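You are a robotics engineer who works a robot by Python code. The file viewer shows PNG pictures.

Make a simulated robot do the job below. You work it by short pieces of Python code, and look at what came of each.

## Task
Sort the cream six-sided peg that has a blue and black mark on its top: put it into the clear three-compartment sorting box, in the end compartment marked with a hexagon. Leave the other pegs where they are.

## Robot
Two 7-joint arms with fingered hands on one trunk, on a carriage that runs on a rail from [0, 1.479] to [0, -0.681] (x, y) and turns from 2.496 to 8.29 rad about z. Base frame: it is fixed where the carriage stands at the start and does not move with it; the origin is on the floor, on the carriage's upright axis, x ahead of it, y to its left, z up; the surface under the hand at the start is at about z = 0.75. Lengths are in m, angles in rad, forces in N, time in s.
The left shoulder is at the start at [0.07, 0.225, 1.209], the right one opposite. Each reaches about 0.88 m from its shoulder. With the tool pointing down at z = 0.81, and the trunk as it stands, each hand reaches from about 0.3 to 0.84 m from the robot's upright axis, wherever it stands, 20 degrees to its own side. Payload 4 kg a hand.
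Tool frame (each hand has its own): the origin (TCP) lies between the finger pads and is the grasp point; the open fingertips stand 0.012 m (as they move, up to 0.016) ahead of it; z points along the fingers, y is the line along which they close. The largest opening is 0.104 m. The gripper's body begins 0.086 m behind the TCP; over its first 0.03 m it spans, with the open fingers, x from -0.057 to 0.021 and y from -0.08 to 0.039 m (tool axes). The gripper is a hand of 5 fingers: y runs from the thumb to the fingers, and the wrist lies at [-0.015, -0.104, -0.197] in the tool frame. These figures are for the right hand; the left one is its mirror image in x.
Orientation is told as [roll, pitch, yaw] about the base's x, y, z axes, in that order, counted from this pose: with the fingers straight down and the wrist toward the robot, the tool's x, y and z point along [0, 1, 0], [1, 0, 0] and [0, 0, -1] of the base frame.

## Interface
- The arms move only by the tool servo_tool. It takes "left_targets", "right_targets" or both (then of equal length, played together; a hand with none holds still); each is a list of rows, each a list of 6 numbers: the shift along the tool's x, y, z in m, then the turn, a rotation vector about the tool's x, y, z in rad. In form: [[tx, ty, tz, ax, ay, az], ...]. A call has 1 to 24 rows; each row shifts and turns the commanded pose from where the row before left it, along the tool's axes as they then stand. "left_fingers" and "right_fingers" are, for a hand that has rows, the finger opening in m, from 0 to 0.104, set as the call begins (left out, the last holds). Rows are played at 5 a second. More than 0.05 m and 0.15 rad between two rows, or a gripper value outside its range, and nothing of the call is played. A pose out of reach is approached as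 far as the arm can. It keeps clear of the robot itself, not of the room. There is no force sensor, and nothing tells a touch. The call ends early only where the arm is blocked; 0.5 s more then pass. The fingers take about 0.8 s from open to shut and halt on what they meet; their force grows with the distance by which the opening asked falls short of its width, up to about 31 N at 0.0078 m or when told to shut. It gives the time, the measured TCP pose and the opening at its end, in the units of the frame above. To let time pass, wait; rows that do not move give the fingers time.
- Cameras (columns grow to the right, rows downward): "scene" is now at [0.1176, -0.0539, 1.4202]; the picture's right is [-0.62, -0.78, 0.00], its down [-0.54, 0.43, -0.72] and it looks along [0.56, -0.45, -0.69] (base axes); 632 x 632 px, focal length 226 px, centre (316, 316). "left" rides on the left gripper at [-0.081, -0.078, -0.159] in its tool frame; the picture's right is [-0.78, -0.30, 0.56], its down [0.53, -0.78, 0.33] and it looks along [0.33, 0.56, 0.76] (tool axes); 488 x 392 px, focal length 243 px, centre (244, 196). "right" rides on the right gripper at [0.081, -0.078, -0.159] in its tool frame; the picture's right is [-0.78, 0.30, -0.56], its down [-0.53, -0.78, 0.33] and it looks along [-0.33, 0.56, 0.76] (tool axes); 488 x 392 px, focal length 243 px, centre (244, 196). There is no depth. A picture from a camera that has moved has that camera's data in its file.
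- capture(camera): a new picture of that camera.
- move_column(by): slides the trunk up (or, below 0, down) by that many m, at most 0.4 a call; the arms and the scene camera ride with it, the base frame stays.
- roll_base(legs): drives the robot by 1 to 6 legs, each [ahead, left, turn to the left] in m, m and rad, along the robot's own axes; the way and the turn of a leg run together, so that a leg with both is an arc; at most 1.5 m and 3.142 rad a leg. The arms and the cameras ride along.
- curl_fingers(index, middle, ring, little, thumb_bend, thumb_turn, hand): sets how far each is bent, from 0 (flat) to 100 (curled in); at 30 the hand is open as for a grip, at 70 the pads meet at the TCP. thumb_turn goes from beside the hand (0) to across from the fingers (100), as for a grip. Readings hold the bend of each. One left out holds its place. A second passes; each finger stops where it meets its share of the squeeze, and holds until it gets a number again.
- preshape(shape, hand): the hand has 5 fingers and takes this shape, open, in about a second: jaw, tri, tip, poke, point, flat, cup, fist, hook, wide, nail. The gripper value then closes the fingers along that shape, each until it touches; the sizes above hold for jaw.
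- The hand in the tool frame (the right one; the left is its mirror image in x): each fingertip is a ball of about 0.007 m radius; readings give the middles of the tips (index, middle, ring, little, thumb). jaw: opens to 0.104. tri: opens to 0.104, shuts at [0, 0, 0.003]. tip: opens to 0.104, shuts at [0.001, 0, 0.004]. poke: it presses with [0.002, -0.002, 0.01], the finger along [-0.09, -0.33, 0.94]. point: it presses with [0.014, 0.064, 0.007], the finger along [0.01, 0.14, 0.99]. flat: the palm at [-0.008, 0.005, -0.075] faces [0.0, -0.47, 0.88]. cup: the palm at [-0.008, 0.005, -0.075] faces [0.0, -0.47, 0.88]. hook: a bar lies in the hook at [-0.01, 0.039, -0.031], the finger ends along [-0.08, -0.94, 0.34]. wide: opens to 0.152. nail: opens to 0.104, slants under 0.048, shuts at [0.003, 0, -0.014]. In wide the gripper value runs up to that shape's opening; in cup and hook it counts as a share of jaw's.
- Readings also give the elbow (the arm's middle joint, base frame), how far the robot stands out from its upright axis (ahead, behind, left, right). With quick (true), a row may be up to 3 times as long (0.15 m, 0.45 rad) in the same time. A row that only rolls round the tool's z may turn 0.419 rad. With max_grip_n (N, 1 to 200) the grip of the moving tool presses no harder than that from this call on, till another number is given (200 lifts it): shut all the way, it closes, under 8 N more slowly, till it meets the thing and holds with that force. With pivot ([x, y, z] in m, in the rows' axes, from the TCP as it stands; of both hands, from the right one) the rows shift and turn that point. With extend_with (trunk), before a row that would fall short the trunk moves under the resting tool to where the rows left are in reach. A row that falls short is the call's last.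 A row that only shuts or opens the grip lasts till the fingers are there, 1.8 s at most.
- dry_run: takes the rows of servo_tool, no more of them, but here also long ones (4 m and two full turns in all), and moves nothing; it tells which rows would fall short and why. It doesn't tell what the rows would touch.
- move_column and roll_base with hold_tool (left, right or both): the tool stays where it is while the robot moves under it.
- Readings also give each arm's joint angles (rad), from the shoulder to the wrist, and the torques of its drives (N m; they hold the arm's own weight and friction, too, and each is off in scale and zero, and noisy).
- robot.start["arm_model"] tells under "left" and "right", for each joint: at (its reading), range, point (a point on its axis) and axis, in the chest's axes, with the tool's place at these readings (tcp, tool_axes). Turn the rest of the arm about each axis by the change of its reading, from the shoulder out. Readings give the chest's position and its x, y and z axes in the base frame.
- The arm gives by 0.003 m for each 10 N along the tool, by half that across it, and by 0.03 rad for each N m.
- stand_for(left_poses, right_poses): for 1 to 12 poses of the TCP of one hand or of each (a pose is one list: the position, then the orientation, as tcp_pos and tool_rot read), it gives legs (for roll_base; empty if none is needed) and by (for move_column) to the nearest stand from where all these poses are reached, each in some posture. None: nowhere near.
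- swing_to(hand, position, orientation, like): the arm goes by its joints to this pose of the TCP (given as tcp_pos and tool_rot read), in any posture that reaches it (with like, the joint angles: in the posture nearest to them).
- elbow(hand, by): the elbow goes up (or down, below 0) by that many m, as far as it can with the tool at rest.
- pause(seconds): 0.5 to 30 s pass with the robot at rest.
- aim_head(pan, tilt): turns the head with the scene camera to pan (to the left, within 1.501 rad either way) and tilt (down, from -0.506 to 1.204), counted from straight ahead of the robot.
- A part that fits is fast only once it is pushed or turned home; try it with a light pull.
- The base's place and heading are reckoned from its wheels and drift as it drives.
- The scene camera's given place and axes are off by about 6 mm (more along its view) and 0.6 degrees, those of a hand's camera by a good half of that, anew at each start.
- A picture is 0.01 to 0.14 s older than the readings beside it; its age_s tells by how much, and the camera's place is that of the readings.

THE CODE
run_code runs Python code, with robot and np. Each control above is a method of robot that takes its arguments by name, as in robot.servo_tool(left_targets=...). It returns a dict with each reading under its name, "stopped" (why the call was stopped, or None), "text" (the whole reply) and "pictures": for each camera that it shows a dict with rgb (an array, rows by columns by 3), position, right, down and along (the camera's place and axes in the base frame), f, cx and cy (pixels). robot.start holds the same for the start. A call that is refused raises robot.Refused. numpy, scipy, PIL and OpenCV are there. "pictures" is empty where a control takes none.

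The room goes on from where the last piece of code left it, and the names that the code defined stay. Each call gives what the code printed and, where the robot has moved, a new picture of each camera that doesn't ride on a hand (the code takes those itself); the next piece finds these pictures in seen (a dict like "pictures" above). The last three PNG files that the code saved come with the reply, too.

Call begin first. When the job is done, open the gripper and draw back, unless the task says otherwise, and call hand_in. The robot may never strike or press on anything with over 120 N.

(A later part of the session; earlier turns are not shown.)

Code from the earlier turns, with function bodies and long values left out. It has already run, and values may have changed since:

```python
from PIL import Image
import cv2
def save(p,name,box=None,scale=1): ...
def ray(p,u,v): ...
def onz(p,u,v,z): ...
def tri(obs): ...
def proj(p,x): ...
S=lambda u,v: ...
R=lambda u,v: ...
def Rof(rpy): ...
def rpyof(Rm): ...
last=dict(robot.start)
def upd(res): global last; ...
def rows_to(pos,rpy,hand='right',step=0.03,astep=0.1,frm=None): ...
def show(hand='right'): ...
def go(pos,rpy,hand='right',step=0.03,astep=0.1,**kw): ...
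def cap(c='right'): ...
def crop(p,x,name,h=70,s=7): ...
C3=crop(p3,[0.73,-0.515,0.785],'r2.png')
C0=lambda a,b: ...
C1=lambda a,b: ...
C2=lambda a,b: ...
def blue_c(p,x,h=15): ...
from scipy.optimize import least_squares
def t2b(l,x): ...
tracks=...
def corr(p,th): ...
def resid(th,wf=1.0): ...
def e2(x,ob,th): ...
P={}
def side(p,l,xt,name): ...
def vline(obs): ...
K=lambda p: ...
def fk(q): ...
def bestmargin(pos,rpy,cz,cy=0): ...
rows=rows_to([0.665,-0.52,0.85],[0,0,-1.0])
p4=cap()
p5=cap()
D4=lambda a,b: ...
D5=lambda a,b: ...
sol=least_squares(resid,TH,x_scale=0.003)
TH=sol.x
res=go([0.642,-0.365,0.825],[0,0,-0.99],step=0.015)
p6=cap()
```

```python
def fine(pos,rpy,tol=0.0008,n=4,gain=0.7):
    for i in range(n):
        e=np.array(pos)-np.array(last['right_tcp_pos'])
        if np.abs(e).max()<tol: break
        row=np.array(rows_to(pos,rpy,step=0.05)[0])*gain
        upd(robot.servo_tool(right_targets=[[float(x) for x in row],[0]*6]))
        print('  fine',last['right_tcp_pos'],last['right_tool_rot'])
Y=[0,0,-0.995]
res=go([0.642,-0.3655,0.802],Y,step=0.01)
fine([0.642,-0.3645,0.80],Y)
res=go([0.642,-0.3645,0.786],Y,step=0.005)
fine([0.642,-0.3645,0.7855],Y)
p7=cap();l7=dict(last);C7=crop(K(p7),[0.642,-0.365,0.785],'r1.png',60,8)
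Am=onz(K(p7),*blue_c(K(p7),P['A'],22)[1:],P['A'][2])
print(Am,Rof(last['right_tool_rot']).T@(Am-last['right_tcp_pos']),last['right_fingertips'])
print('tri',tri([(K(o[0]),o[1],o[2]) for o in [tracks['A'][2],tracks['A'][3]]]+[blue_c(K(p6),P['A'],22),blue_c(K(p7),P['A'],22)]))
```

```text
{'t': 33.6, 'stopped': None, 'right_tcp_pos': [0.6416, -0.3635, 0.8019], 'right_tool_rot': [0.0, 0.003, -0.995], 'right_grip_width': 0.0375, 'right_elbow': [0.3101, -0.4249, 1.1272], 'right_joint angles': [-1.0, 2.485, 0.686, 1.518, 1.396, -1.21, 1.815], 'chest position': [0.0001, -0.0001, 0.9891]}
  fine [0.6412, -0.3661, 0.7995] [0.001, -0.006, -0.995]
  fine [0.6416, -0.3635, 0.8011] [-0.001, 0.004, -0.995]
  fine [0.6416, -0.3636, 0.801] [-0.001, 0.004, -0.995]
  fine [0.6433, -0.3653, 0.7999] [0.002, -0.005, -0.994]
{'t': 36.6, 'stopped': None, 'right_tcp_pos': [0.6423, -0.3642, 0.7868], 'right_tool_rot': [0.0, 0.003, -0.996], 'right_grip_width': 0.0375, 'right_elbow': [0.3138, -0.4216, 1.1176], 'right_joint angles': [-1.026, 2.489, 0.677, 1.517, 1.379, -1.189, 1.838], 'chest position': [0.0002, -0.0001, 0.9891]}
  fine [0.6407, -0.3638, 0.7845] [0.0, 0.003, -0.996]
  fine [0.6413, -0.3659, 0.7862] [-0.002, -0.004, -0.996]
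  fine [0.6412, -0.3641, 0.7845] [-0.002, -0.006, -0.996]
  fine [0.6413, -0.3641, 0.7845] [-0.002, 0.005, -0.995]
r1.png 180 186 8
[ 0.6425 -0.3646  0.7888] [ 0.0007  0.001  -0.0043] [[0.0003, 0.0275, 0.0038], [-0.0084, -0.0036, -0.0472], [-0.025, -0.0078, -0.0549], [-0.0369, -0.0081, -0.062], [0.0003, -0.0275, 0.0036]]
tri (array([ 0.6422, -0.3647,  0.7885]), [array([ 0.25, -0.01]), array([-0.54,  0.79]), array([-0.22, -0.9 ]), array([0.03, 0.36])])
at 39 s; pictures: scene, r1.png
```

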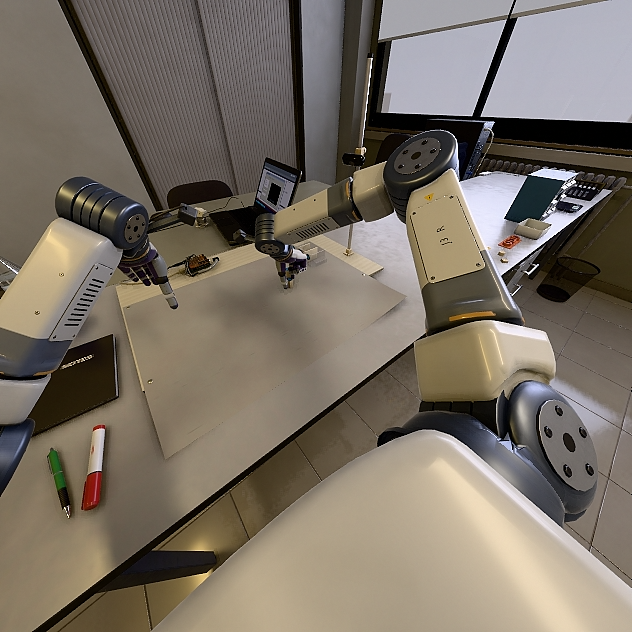

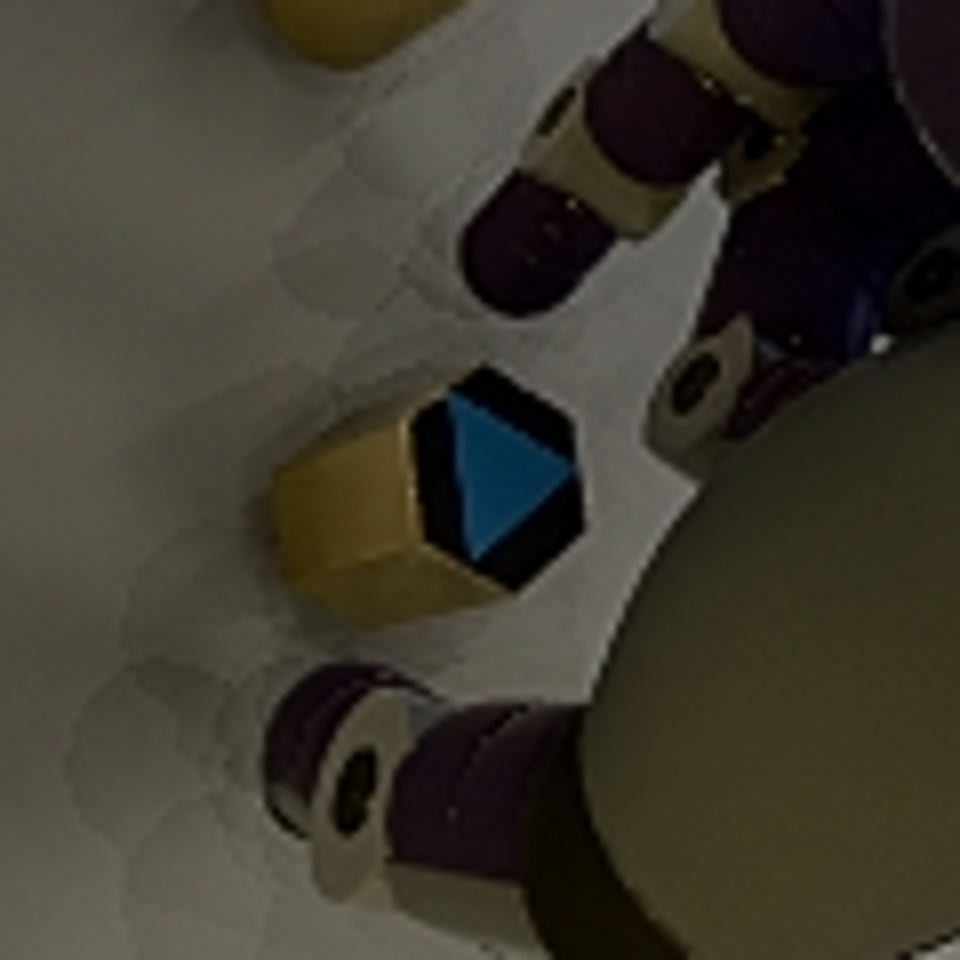

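```python
res=upd(robot.servo_tool(right_targets=[[0]*6]*3,right_fingers=0.027))
res=upd(robot.servo_tool(right_targets=[[0]*6]*6,right_fingers=0.0,max_grip_n=6))
show();print(last['right_fingertips'])
p8=cap();crop(K(p8),[0.642,-0.365,0.785],'r1.png',60,8)
if 0.015<last['right_grip_width']<0.025:
    res=upd(robot.servo_tool(right_targets=[[0,0,-0.005,0,0,0]]*5))
    show();print(last['right_fingertips'])
    p9=cap();l9=dict(last);save(p9,'r2.png',(180,186,300,306),8)
```

```text
{'t': 41.8, 'stopped': None, 'right_tcp_pos': [0.6414, -0.3639, 0.785], 'right_tool_rot': [-0.002, 0.005, -0.995], 'right_grip_width': 0.0152, 'right_elbow': [0.3154, -0.4219, 1.1201], 'right_joint angles': [-1.03, 2.494, 0.679, 1.511, 1.381, -1.189, 1.838], 'chest position': [-0.0, -0.0, 0.989]}
[[-0.0005, 0.0164, 0.0036], [-0.0081, -0.0032, -0.0578], [-0.0245, -0.0062, -0.0643], [-0.0364, -0.0059, -0.0697], [0.0001, -0.0143, 0.0027]]
r1.png 180 186 8
{'t': 43.2, 'stopped': None, 'right_tcp_pos': [0.6445, -0.365, 0.8105], 'right_tool_rot': [-0.002, 0.005, -0.995], 'right_grip_width': 0.0153, 'right_elbow': [0.3086, -0.4231, 1.1279], 'right_joint angles': [-0.988, 2.489, 0.688, 1.508, 1.412, -1.218, 1.796], 'chest position': [-0.0001, -0.0, 0.989]}
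[[-0.0005, 0.0164, 0.0036], [-0.0081, -0.0023, -0.0592], [-0.0246, -0.005, -0.0666], [-0.0364, -0.0059, -0.0697], [0.0001, -0.0143, 0.0027]]
at 43 s; pictures: scene, r1.png, r2.png
```

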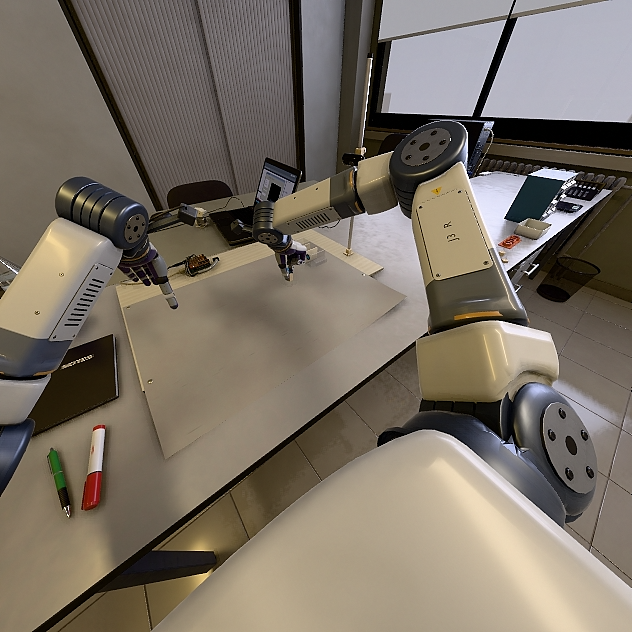

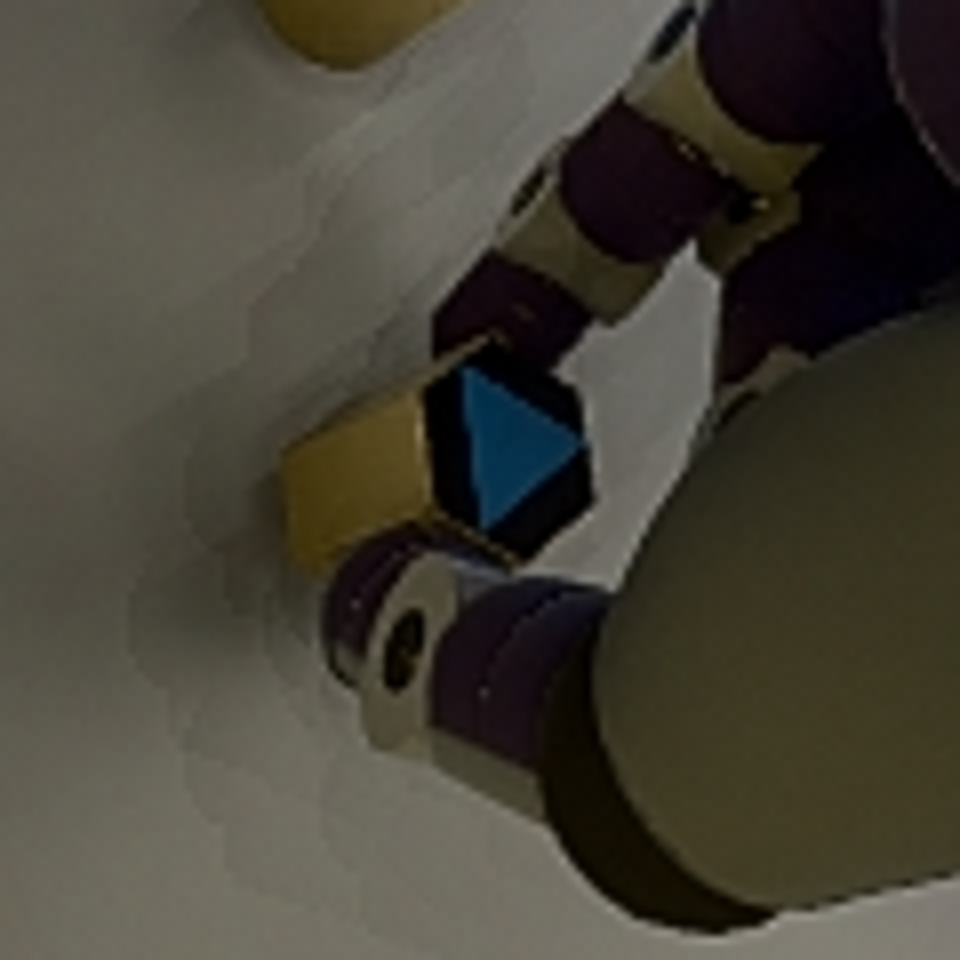

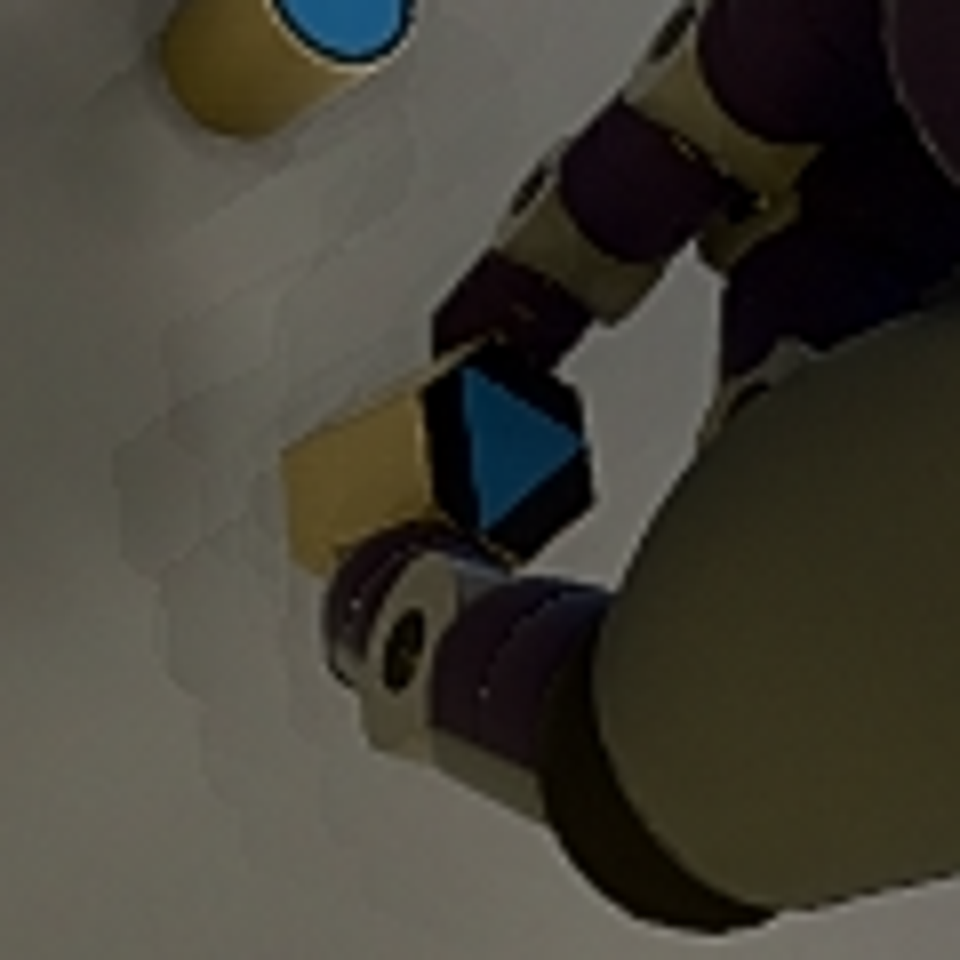

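```python
def peg_in_tool(p,l,zt=-0.0038):
    Rm=Rof(l['right_tool_rot']);x=np.array(l['right_tcp_pos'])+Rm@[0,0.002,zt]
    q,u,v=blue_c(K(p),x,16);o,d=ray(q,u,v);o=Rm.T@(o-l['right_tcp_pos']);d=Rm.T@d
    return o+d*(zt-o[2])/d[2]
print('peg in tool',peg_in_tool(p9,l9))
def seg(a,b,ra,rb,n=10): return [(np.array(a)*(1-s)+np.array(b)*s,ra*(1-s)+rb*s) for s in np.linspace(0,1,n)]
sph=seg([0,0.0195,0.0036],[0,0.028,-0.0088],0.007,0.0078)+seg([0,0.028,-0.0088],[0,0.039,-0.027],0.0078,0.0085)+seg([0,-0.0195,0.0027],[0,-0.0285,-0.015],0.008,0.009)+seg([0,-0.0285,-0.015],[0,-0.034,-0.04],0.009,0.009)
SP=np.array([s[0] for s in sph]);SR=np.array([s[1] for s in sph])
def clear(pos,rpy):
    X=np.array(pos)+SP@Rof(rpy).T
    out=[]
    for ax,c,zt in ((0,0.6847,0.814),(0,0.7275,0.8075),(1,-0.4887,0.814),(1,-0.5515,0.814)):
        out.append((np.hypot(np.clip(np.abs(X[:,ax]-c)-0.001,0,None),np.clip(X[:,2]-zt,0,None))-SR).min())
    return np.array(out)
from scipy.optimize import minimize
for z in (0.82,0.816,0.813,0.81,0.807):
    s=minimize(lambda x:-clear([x[0],x[1],z],[0,0,x[2]]).min(),[0.706,-0.52,-1.0],method='Nelder-Mead',options=dict(initial_simplex=[[0.706,-0.52,-1.0],[0.709,-0.52,-1.0],[0.706,-0.523,-1.0],[0.706,-0.52,-1.1]],xatol=1e-5,fatol=1e-6))
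    print(z,s.x,clear([s.x[0],s.x[1],z],[0,0,s.x[2]]))
res=go([0.644,-0.365,0.865],Y,step=0.012)
res=go([0.707,-0.519,0.865],Y,step=0.015)
p10=cap();l10=dict(last);print('peg in tool',peg_in_tool(p10,l10));save(p10,'r1.png',(140,170,300,330),6)
```

```text
peg in tool [-0.0014  0.0012 -0.0038]
0.82 [ 0.7083 -0.5201 -1.0607] [0.0055 0.0055 0.0055 0.0055]
0.816 [ 0.7076 -0.5199 -1.0532] [0.0035 0.0035 0.0035 0.0035]
0.813 [ 0.7074 -0.5197 -1.0356] [0.0022 0.0022 0.0022 0.0022]
0.81 [ 0.7073 -0.5195 -1.0214] [0.0008 0.0008 0.0008 0.0008]
0.807 [ 0.7072 -0.5194 -1.0097] [-0.0005 -0.0005 -0.0005 -0.0005]
{'t': 44.5, 'stopped': None, 'right_tcp_pos': [0.6432, -0.3649, 0.8661], 'right_tool_rot': [0.003, -0.005, -0.994], 'right_grip_width': 0.0153, 'right_elbow': [0.2945, -0.4229, 1.1487], 'right_joint angles': [-0.895, 2.487, 0.709, 1.494, 1.47, -1.286, 1.714], 'chest position': [-0.0002, -0.0, 0.989]}
{'t': 47.4, 'stopped': None, 'right_tcp_pos': [0.7056, -0.5183, 0.8655], 'right_tool_rot': [0.003, -0.001, -0.993], 'right_grip_width': 0.0149, 'right_elbow': [0.3186, -0.4311, 1.0991], 'right_joint angles': [-1.096, 2.456, 0.735, 0.911, 1.576, -1.121, 1.203], 'chest position': [-0.0001, 0.0001, 0.9891]}
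peg in tool [ 0.0009  0.0025 -0.0038]
at 47 s; pictures: scene, r1.png
```

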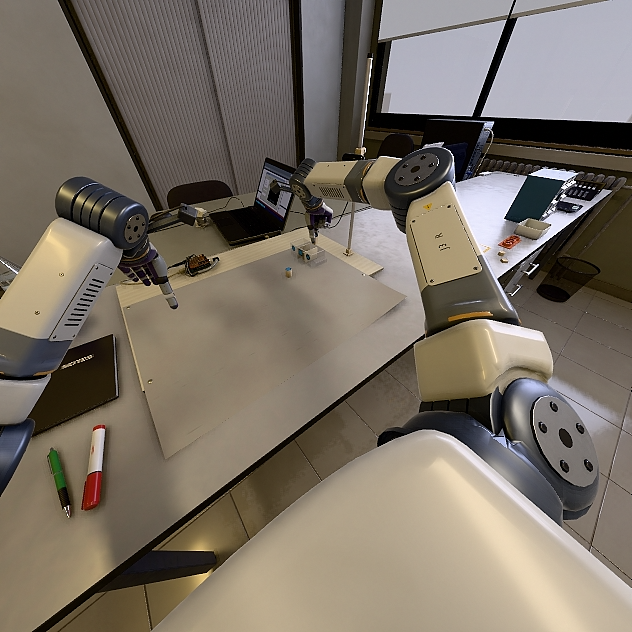

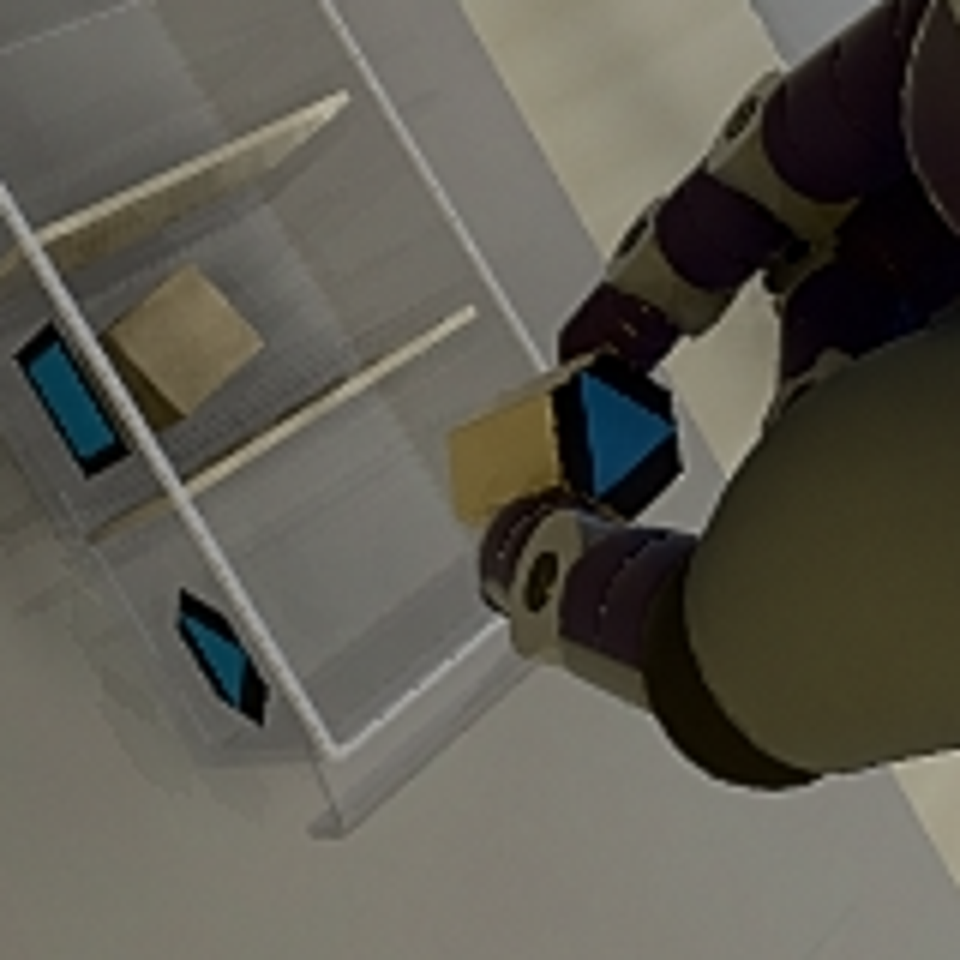

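```python
Yb=[0,0,-1.03];T=[0.7074,-0.5197]
print(robot.dry_run(right_targets=rows_to(T+[0.812],Yb,step=0.01))['text'])
res=go(T+[0.842],Yb,step=0.006)
res=go(T+[0.826],Yb,step=0.004)
p11=cap();l11=dict(last)
def overlay(p,name,box=(140,170,300,330),s=6):
    im=np.array(Image.fromarray(np.asarray(p['rgb']).astype(np.uint8)).crop(box).resize(((box[2]-box[0])*s,(box[3]-box[1])*s),Image.BICUBIC))
    im=(255*(im/255.)**0.75).astype(np.uint8)
    for k in('rnL','rnR','dnR','sq1','sq2','dnLb'):
        u,v=proj(K(p),P[k]);cv2.circle(im,(int((u-box[0])*s),int((v-box[1])*s)),5,(255,0,0),1)
    Image.fromarray(im).save(name)
overlay(p11,'r1.png');print(clear(last['right_tcp_pos'],last['right_tool_rot']))
```

```text
every row is in reach
right fingertips at the last pose, as now bent (base frame): [[0.718, -0.532, 0.806], [0.702, -0.522, 0.869], [0.686, -0.529, 0.876], [0.675, -0.533, 0.88], [0.702, -0.506, 0.807]]
{'t': 48.8, 'stopped': None, 'right_tcp_pos': [0.7099, -0.5185, 0.8402], 'right_tool_rot': [-0.001, 0.003, -1.029], 'right_grip_width': 0.0149, 'right_elbow': [0.3268, -0.4257, 1.0866], 'right_joint angles': [-1.143, 2.471, 0.728, 0.892, 1.574, -1.105, 1.253], 'chest position': [-0.0, -0.0, 0.9891]}
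{'t': 50.0, 'stopped': None, 'right_tcp_pos': [0.7074, -0.5211, 0.8258], 'right_tool_rot': [0.0, 0.003, -1.029], 'right_grip_width': 0.0149, 'right_elbow': [0.3279, -0.4299, 1.0842], 'right_joint angles': [-1.157, 2.461, 0.719, 0.913, 1.562, -1.082, 1.278], 'chest position': [0.0001, -0.0, 0.989]}
[0.0068 0.0102 0.0093 0.0081]
at 50 s; pictures: scene, r1.png
```

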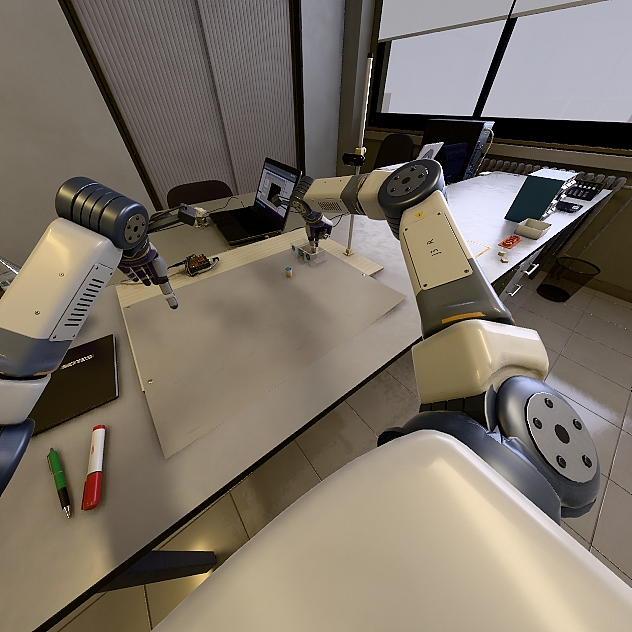

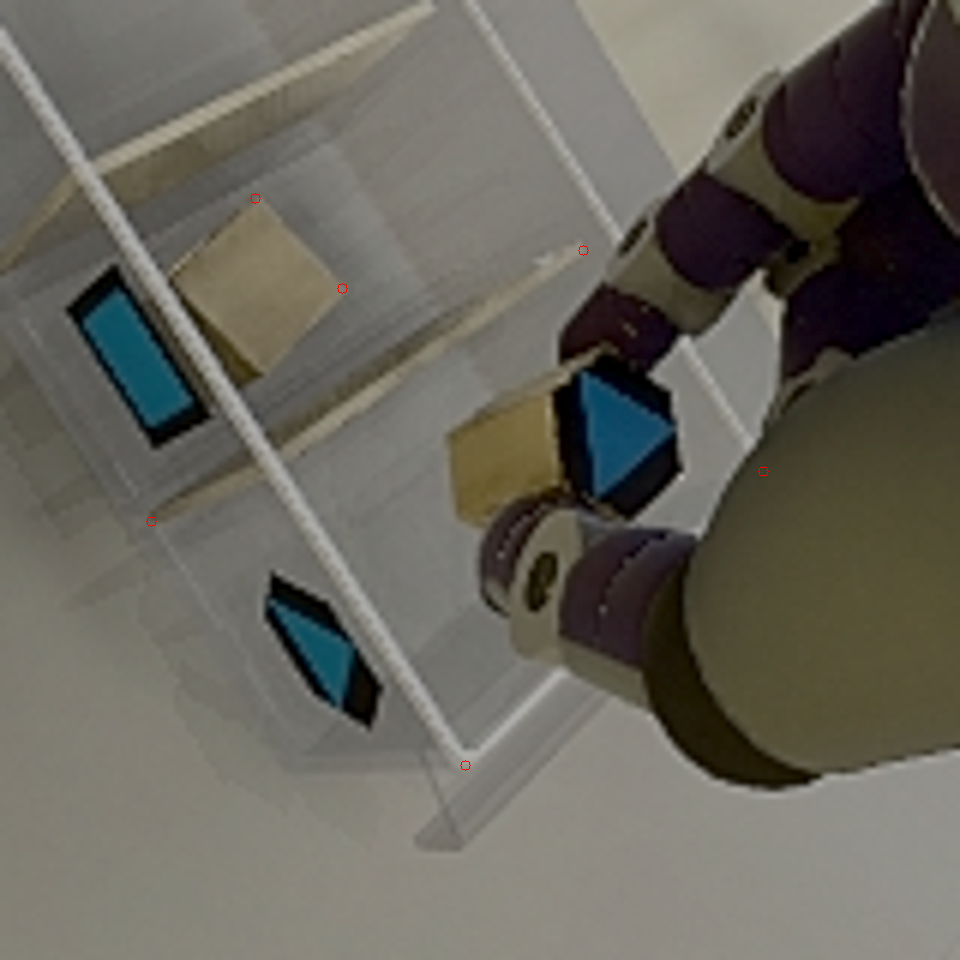

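```python
res=upd(robot.servo_tool(right_targets=[[0,0,0.002,0,0,0]]*3));show();print(clear(last['right_tcp_pos'],last['right_tool_rot']))
if clear(last['right_tcp_pos'],last['right_tool_rot']).min()>0.003:
    res=upd(robot.servo_tool(right_targets=[[0,0,0.002,0,0,0]]*3));show();print(clear(last['right_tcp_pos'],last['right_tool_rot']))
p12=cap();overlay(p12,'r1.png');print(last['right_fingertips'])
```

```text
{'t': 50.9, 'stopped': None, 'right_tcp_pos': [0.7058, -0.5209, 0.8201], 'right_tool_rot': [0.0, 0.003, -1.029], 'right_grip_width': 0.0149, 'right_elbow': [0.3273, -0.4269, 1.0807], 'right_joint angles': [-1.166, 2.459, 0.716, 0.916, 1.559, -1.073, 1.286], 'chest position': [-0.0, -0.0, 0.989]}
[0.0026 0.0069 0.0065 0.0051]
[[0.0017, 0.0156, 0.004], [-0.0081, -0.0023, -0.0592], [-0.0246, -0.005, -0.0666], [-0.0364, -0.0059, -0.0697], [0.0004, -0.0147, 0.0031]]
at 51 s; pictures: scene, r1.png
```

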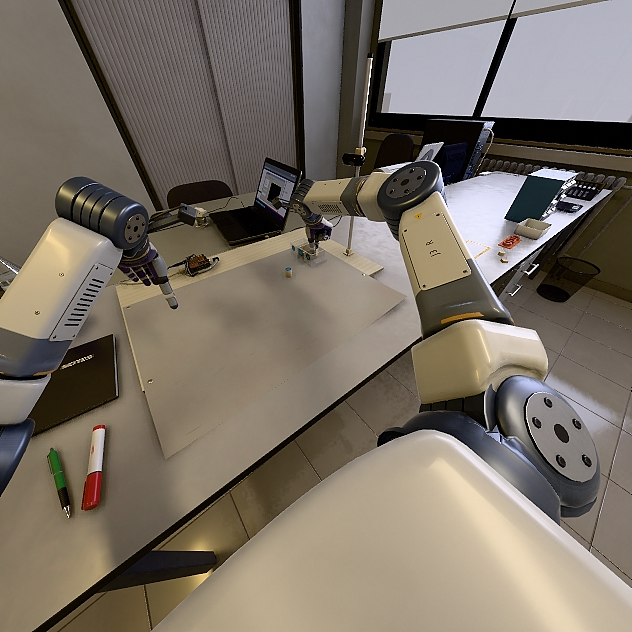

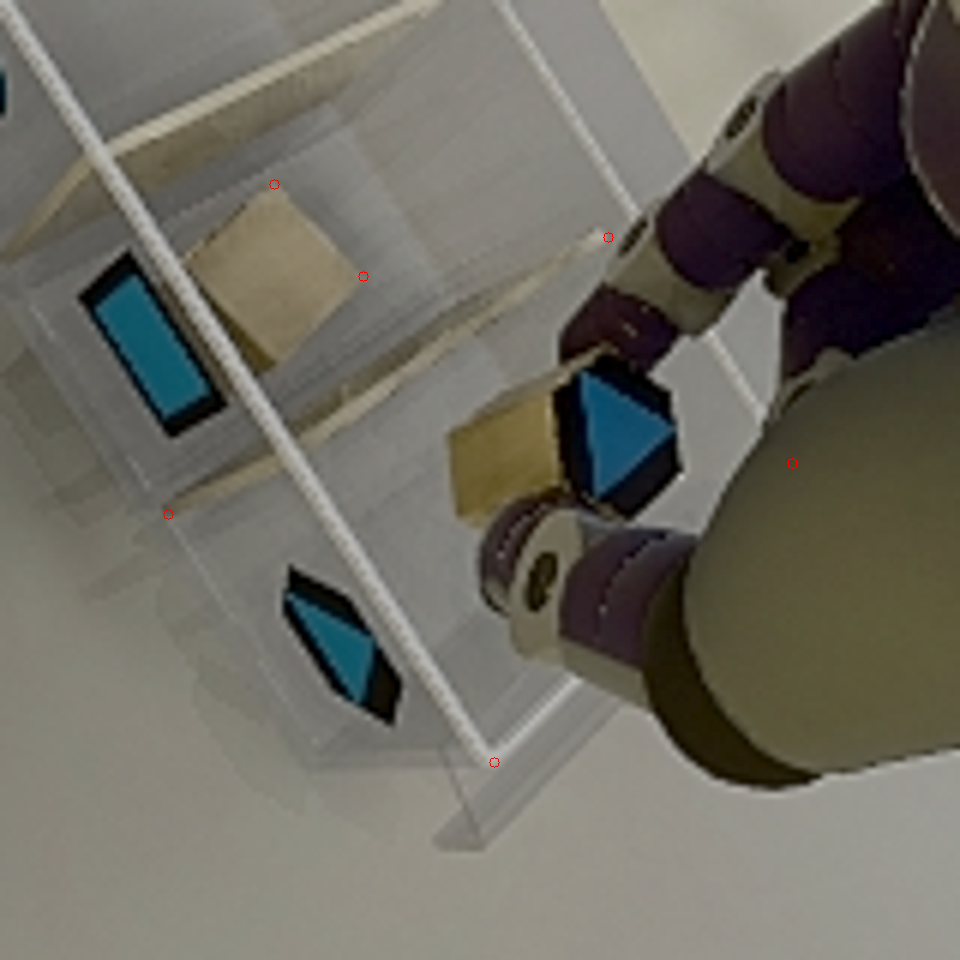

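```python
res=go(T+[0.85],Yb,step=0.008)
fine(T+[0.85],Yb,tol=0.001,n=3,gain=0.6)
res=upd(robot.move_column(by=float(0.824-last['right_tcp_pos'][2])));show();print(clear(last['right_tcp_pos'],last['right_tool_rot']))
for z in (0.818,0.815,0.813): print(z,clear(list(last['right_tcp_pos'][:2])+[z],last['right_tool_rot']))
p12=cap();overlay(p12,'r1.png');print(last['right_fingertips'],last['left_tcp_pos'])
```

```text
{'t': 52.1, 'stopped': None, 'right_tcp_pos': [0.7077, -0.5167, 0.8497], 'right_tool_rot': [-0.001, 0.004, -1.03], 'right_grip_width': 0.0149, 'right_elbow': [0.3237, -0.4262, 1.0935], 'right_joint angles': [-1.127, 2.471, 0.728, 0.894, 1.578, -1.119, 1.244], 'chest position': [0.0001, -0.0, 0.989]}
  fine [0.7085, -0.5193, 0.8491] [0.002, -0.006, -1.029]
  fine [0.7075, -0.5206, 0.8493] [0.0, 0.002, -1.03]
{'t': 54.2, 'stopped': None, 'right_tcp_pos': [0.7076, -0.5203, 0.8248], 'right_tool_rot': [0.0, 0.002, -1.03], 'right_grip_width': 0.0159, 'right_elbow': [0.3221, -0.4227, 1.068], 'right_joint angles': [-1.122, 2.47, 0.717, 0.895, 1.583, -1.114, 1.243], 'chest position': [-0.0001, -0.0002, 0.9647]}
[0.0064 0.0093 0.0081 0.0082]
0.818 [0.0037 0.0042 0.005  0.0044]
0.815 [0.0028 0.0027 0.0037 0.0028]
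0.813 [0.0022 0.0019 0.0028 0.0016]
[[0.0017, 0.0156, 0.004], [-0.0081, -0.0023, -0.0592], [-0.0246, -0.005, -0.0666], [-0.0364, -0.0059, -0.0697], [0.0002, -0.0139, 0.0028]] [0.6386, -0.0409, 0.8749]
at 54 s; pictures: scene, r1.png
```

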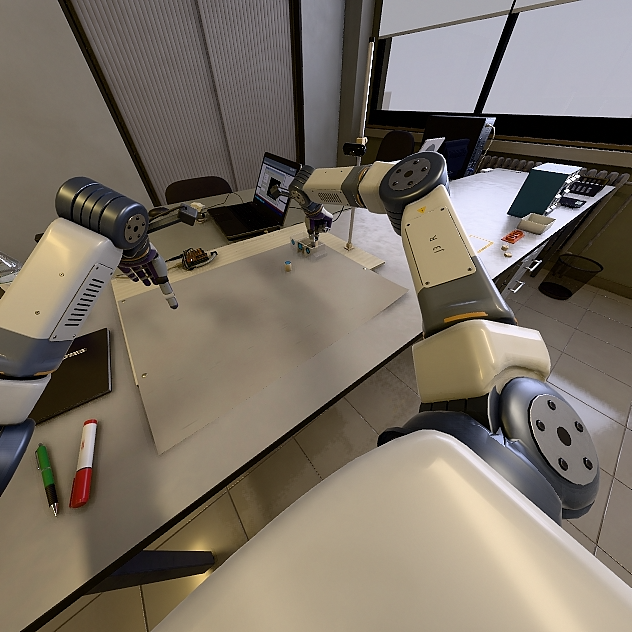

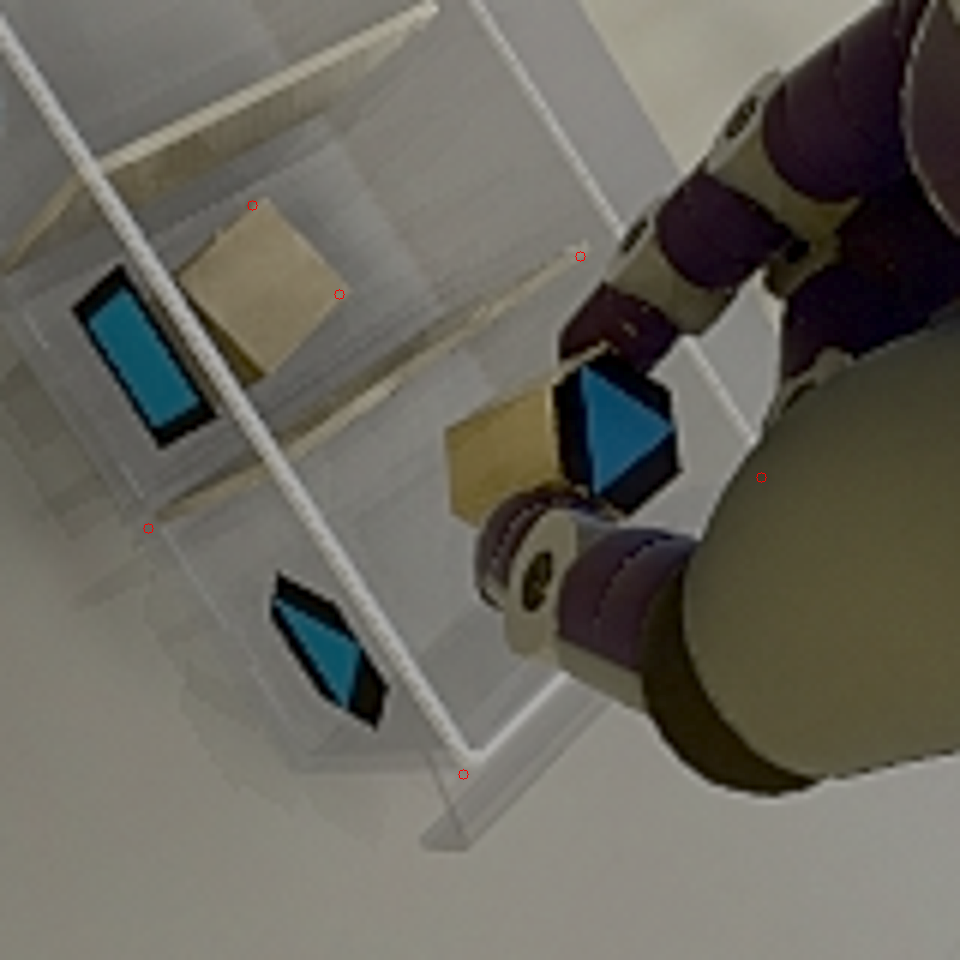

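```python
res=upd(robot.move_column(by=-0.0105));show();print(clear(last['right_tcp_pos'],last['right_tool_rot']))
p13=cap();overlay(p13,'r1.png')
if not res['stopped'] and clear(last['right_tcp_pos'],last['right_tool_rot']).min()>0.0005:
    res=upd(robot.servo_tool(right_targets=[[0]*6]*5,right_fingers=0.0245));show();print(last['right_fingertips'])
    p14=cap();overlay(p14,'r2.png')
```

```text
{'t': 55.1, 'stopped': None, 'right_tcp_pos': [0.7064, -0.5199, 0.816], 'right_tool_rot': [0.0, 0.002, -1.03], 'right_grip_width': 0.016, 'right_elbow': [0.3227, -0.4268, 1.0564], 'right_joint angles': [-1.121, 2.471, 0.712, 0.897, 1.588, -1.112, 1.243], 'chest position': [0.0001, 0.0002, 0.9529]}
[0.002  0.0042 0.0038 0.0037]
{'t': 57.0, 'stopped': None, 'right_tcp_pos': [0.7061, -0.5193, 0.8145], 'right_tool_rot': [0.0, 0.004, -1.03], 'right_grip_width': 0.0247, 'right_elbow': [0.3214, -0.4242, 1.0584], 'right_joint angles': [-1.121, 2.471, 0.712, 0.897, 1.588, -1.112, 1.243], 'chest position': [0.0005, 0.0001, 0.9529]}
[[0.0002, 0.0189, 0.004], [-0.0087, -0.0042, -0.0483], [-0.0254, -0.0072, -0.056], [-0.0359, -0.0084, -0.0619], [-0.0004, -0.0195, 0.0031]]
at 57 s; pictures: scene, r1.png, r2.png
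```

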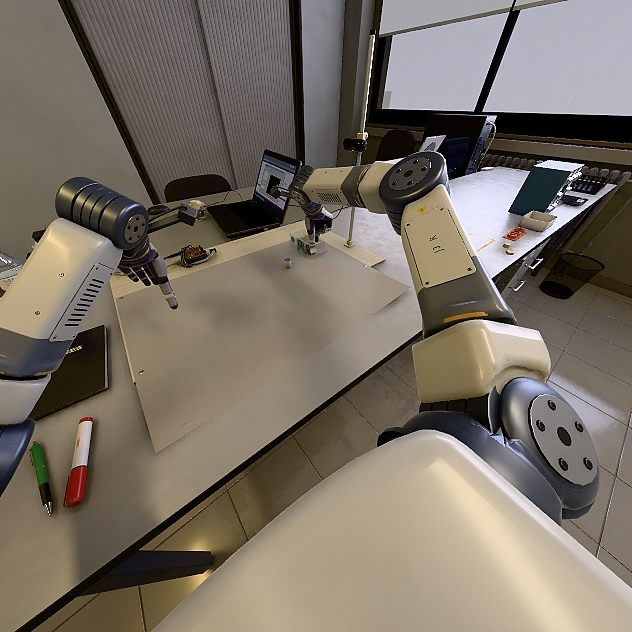

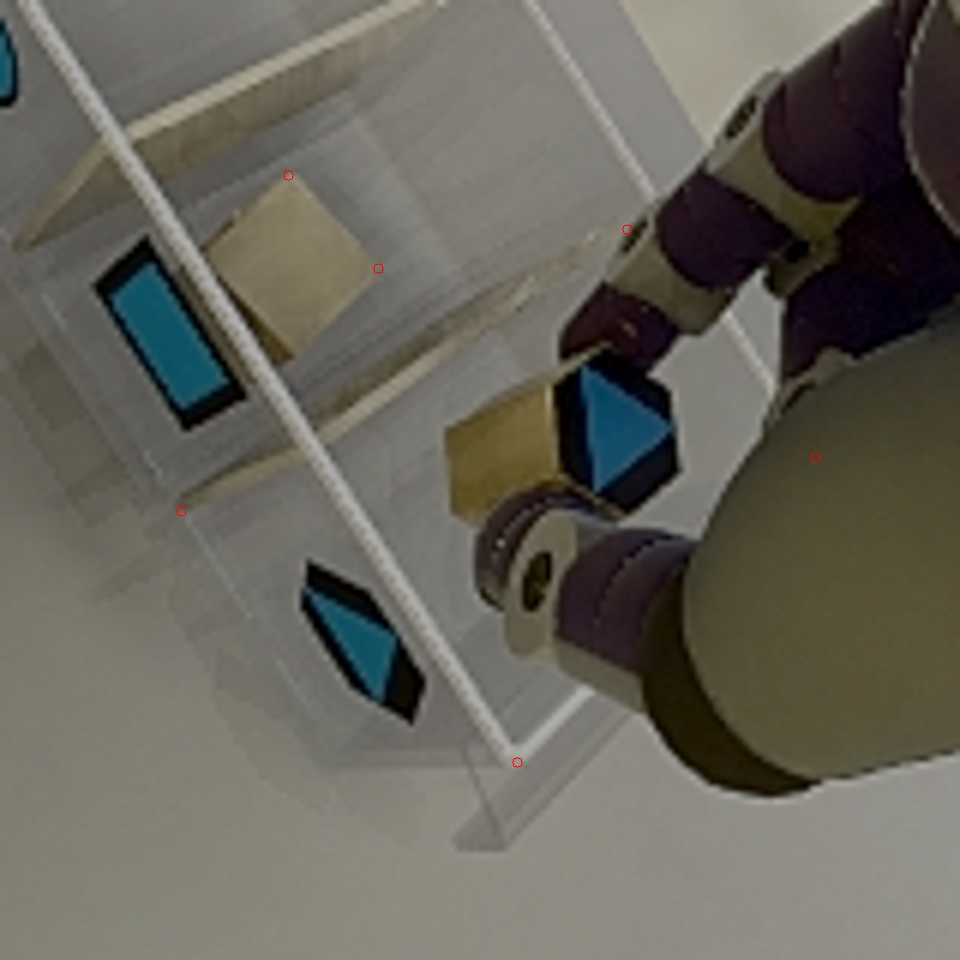

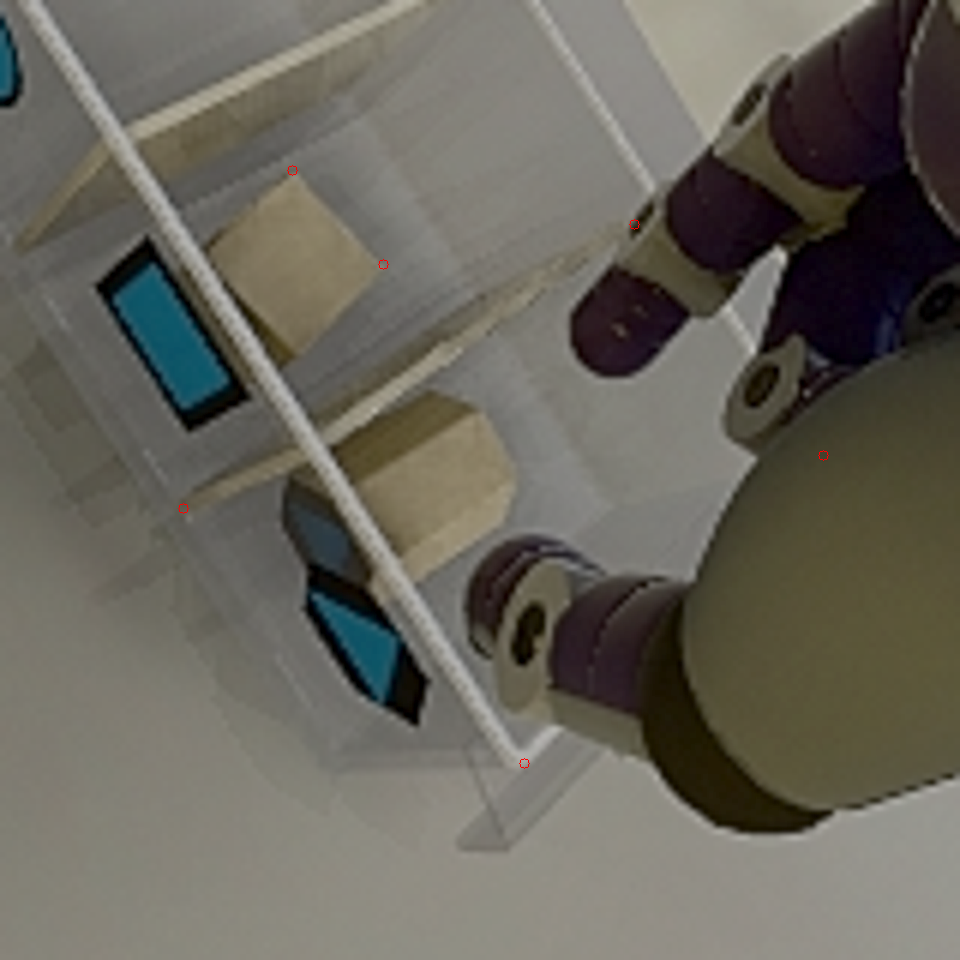

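```python
res=upd(robot.move_column(by=0.06));show()
res=go([0.62,-0.475,0.88],[0,0,-0.8],step=0.02)
p15=cap();save(p15,'r1.png',scale=2);crop(K(p15),[0.72,-0.518,0.785],'r2.png',60,8)
print('round peg',onz(K(p15),*blue_c(K(p15),P['B'],22)[1:],P['B'][2]),'was',P['B'])
overlay(p15,'r3.png',(130,90,290,250))
```

```text
{'t': 58.4, 'stopped': None, 'right_tcp_pos': [0.7075, -0.521, 0.8726], 'right_tool_rot': [-0.002, 0.004, -1.03], 'right_grip_width': 0.0247, 'right_elbow': [0.3255, -0.4286, 1.1161], 'right_joint angles': [-1.122, 2.47, 0.712, 0.895, 1.588, -1.11, 1.241], 'chest position': [-0.0003, -0.0002, 1.0128]}
{'t': 59.9, 'stopped': None, 'right_tcp_pos': [0.6203, -0.4728, 0.8808], 'right_tool_rot': [0.003, -0.007, -0.802], 'right_grip_width': 0.0247, 'right_elbow': [0.2326, -0.49, 1.1497], 'right_joint angles': [-0.798, 2.215, 0.602, 1.527, 1.37, -1.096, 1.368], 'chest position': [-0.0007, -0.0, 1.0128]}
r2.png 136 111 8
round peg [ 0.6958 -0.3964  0.7883] was [ 0.6949 -0.3967  0.7883]
at 60 s; pictures: scene, r1.png, r2.png, r3.png
```

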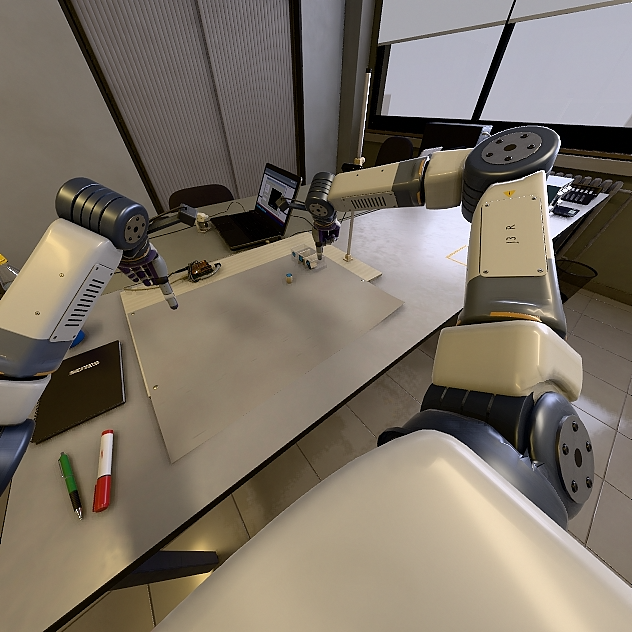

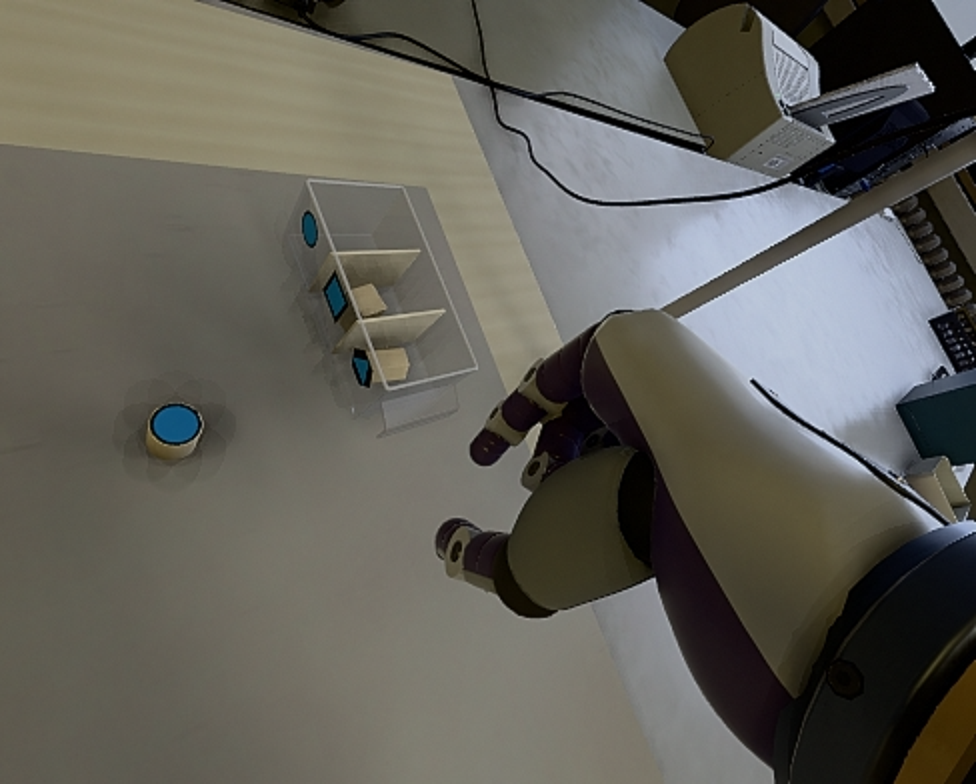

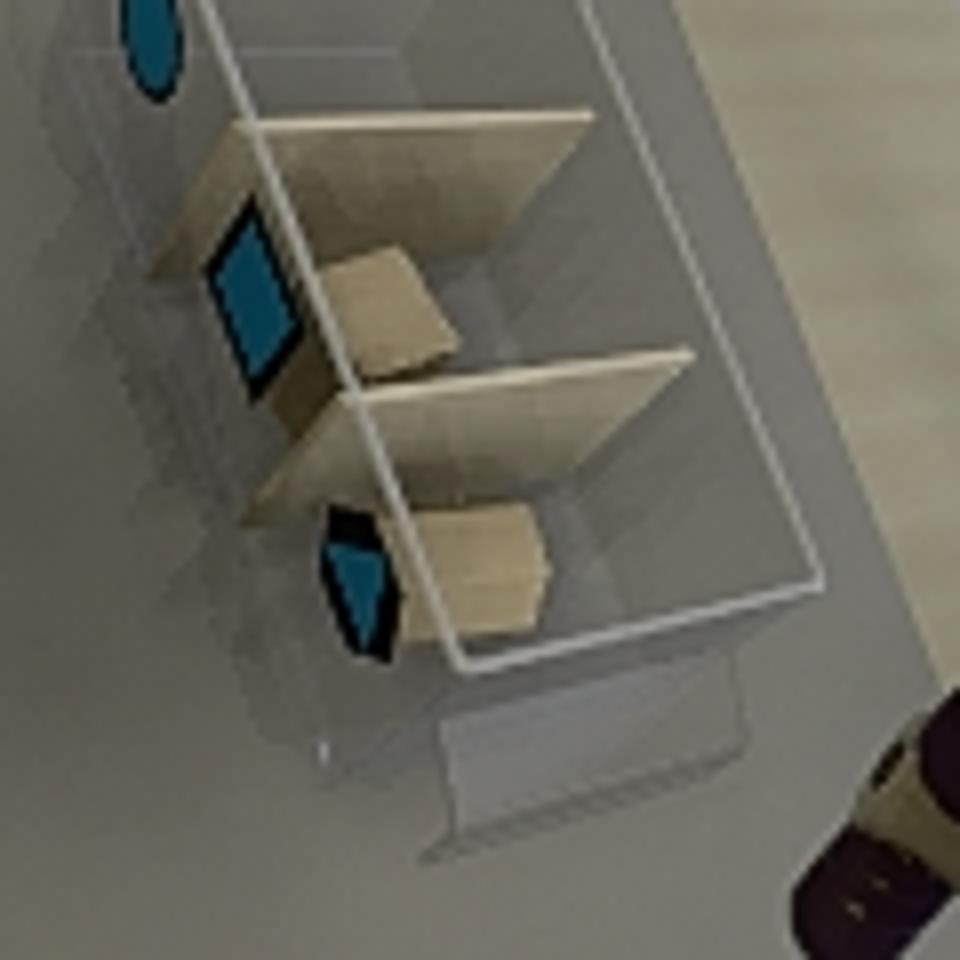

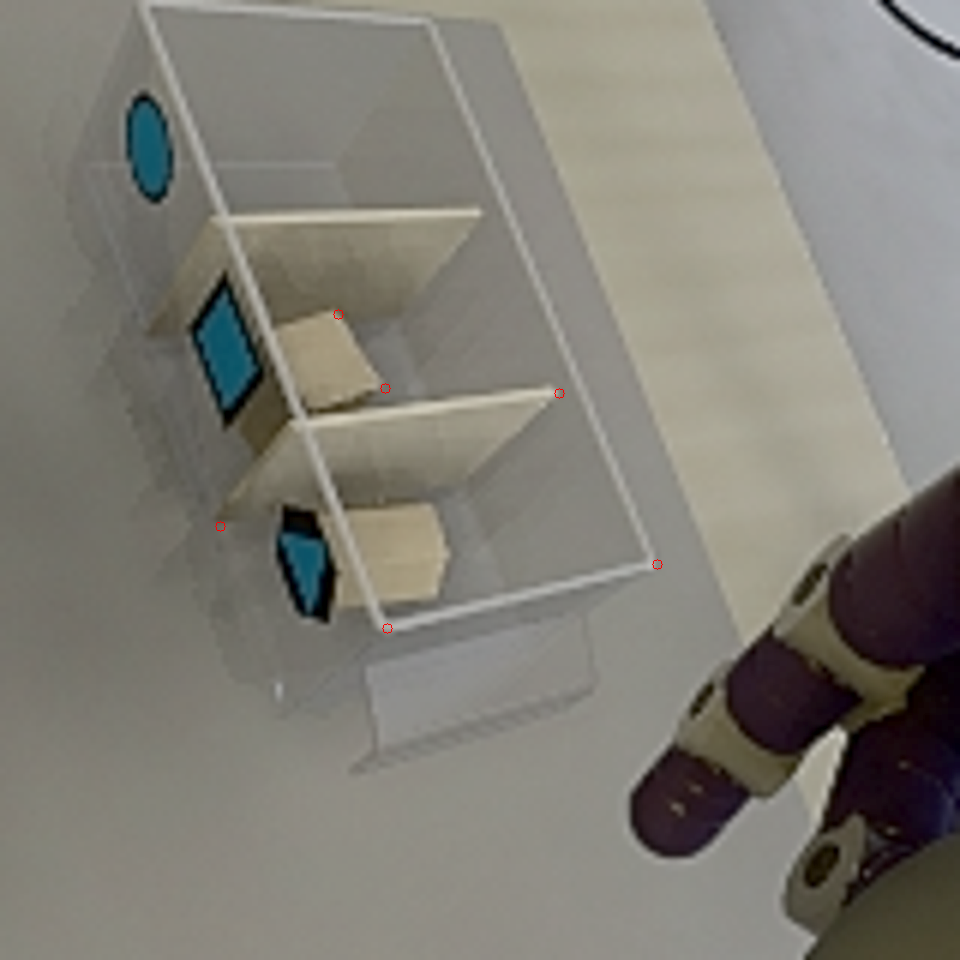

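```python
res=go([0.53,-0.44,0.90],[0,0,-0.3],right_fingers=0.104)
res=upd(robot.move_column(by=0.12));show()
res=upd(robot.pause(seconds=1.0))
p16=cap();save(p16,'r1.png',scale=2);crop(K(p16),[0.72,-0.5,0.785],'r2.png',45,10)
```

```text
{'t': 61.5, 'stopped': None, 'right_tcp_pos': [0.5308, -0.4414, 0.9002], 'right_tool_rot': [-0.001, 0.002, -0.299], 'right_grip_width': 0.104, 'right_elbow': [0.1282, -0.5486, 1.0969], 'right_joint angles': [-0.457, 1.845, 0.545, 1.901, 1.344, -1.108, 0.876], 'chest position': [-0.0007, 0.0001, 1.0128]}
{'t': 63.5, 'stopped': None, 'right_tcp_pos': [0.5298, -0.4414, 1.0212], 'right_tool_rot': [0.001, 0.004, -0.301], 'right_grip_width': 0.104, 'right_elbow': [0.1316, -0.5504, 1.2114], 'right_joint angles': [-0.476, 1.838, 0.571, 1.899, 1.342, -1.119, 0.876], 'chest position': [0.0007, -0.0009, 1.1336]}
r2.png 159 131 10
at 65 s; pictures: scene, r1.png, r2.png
```

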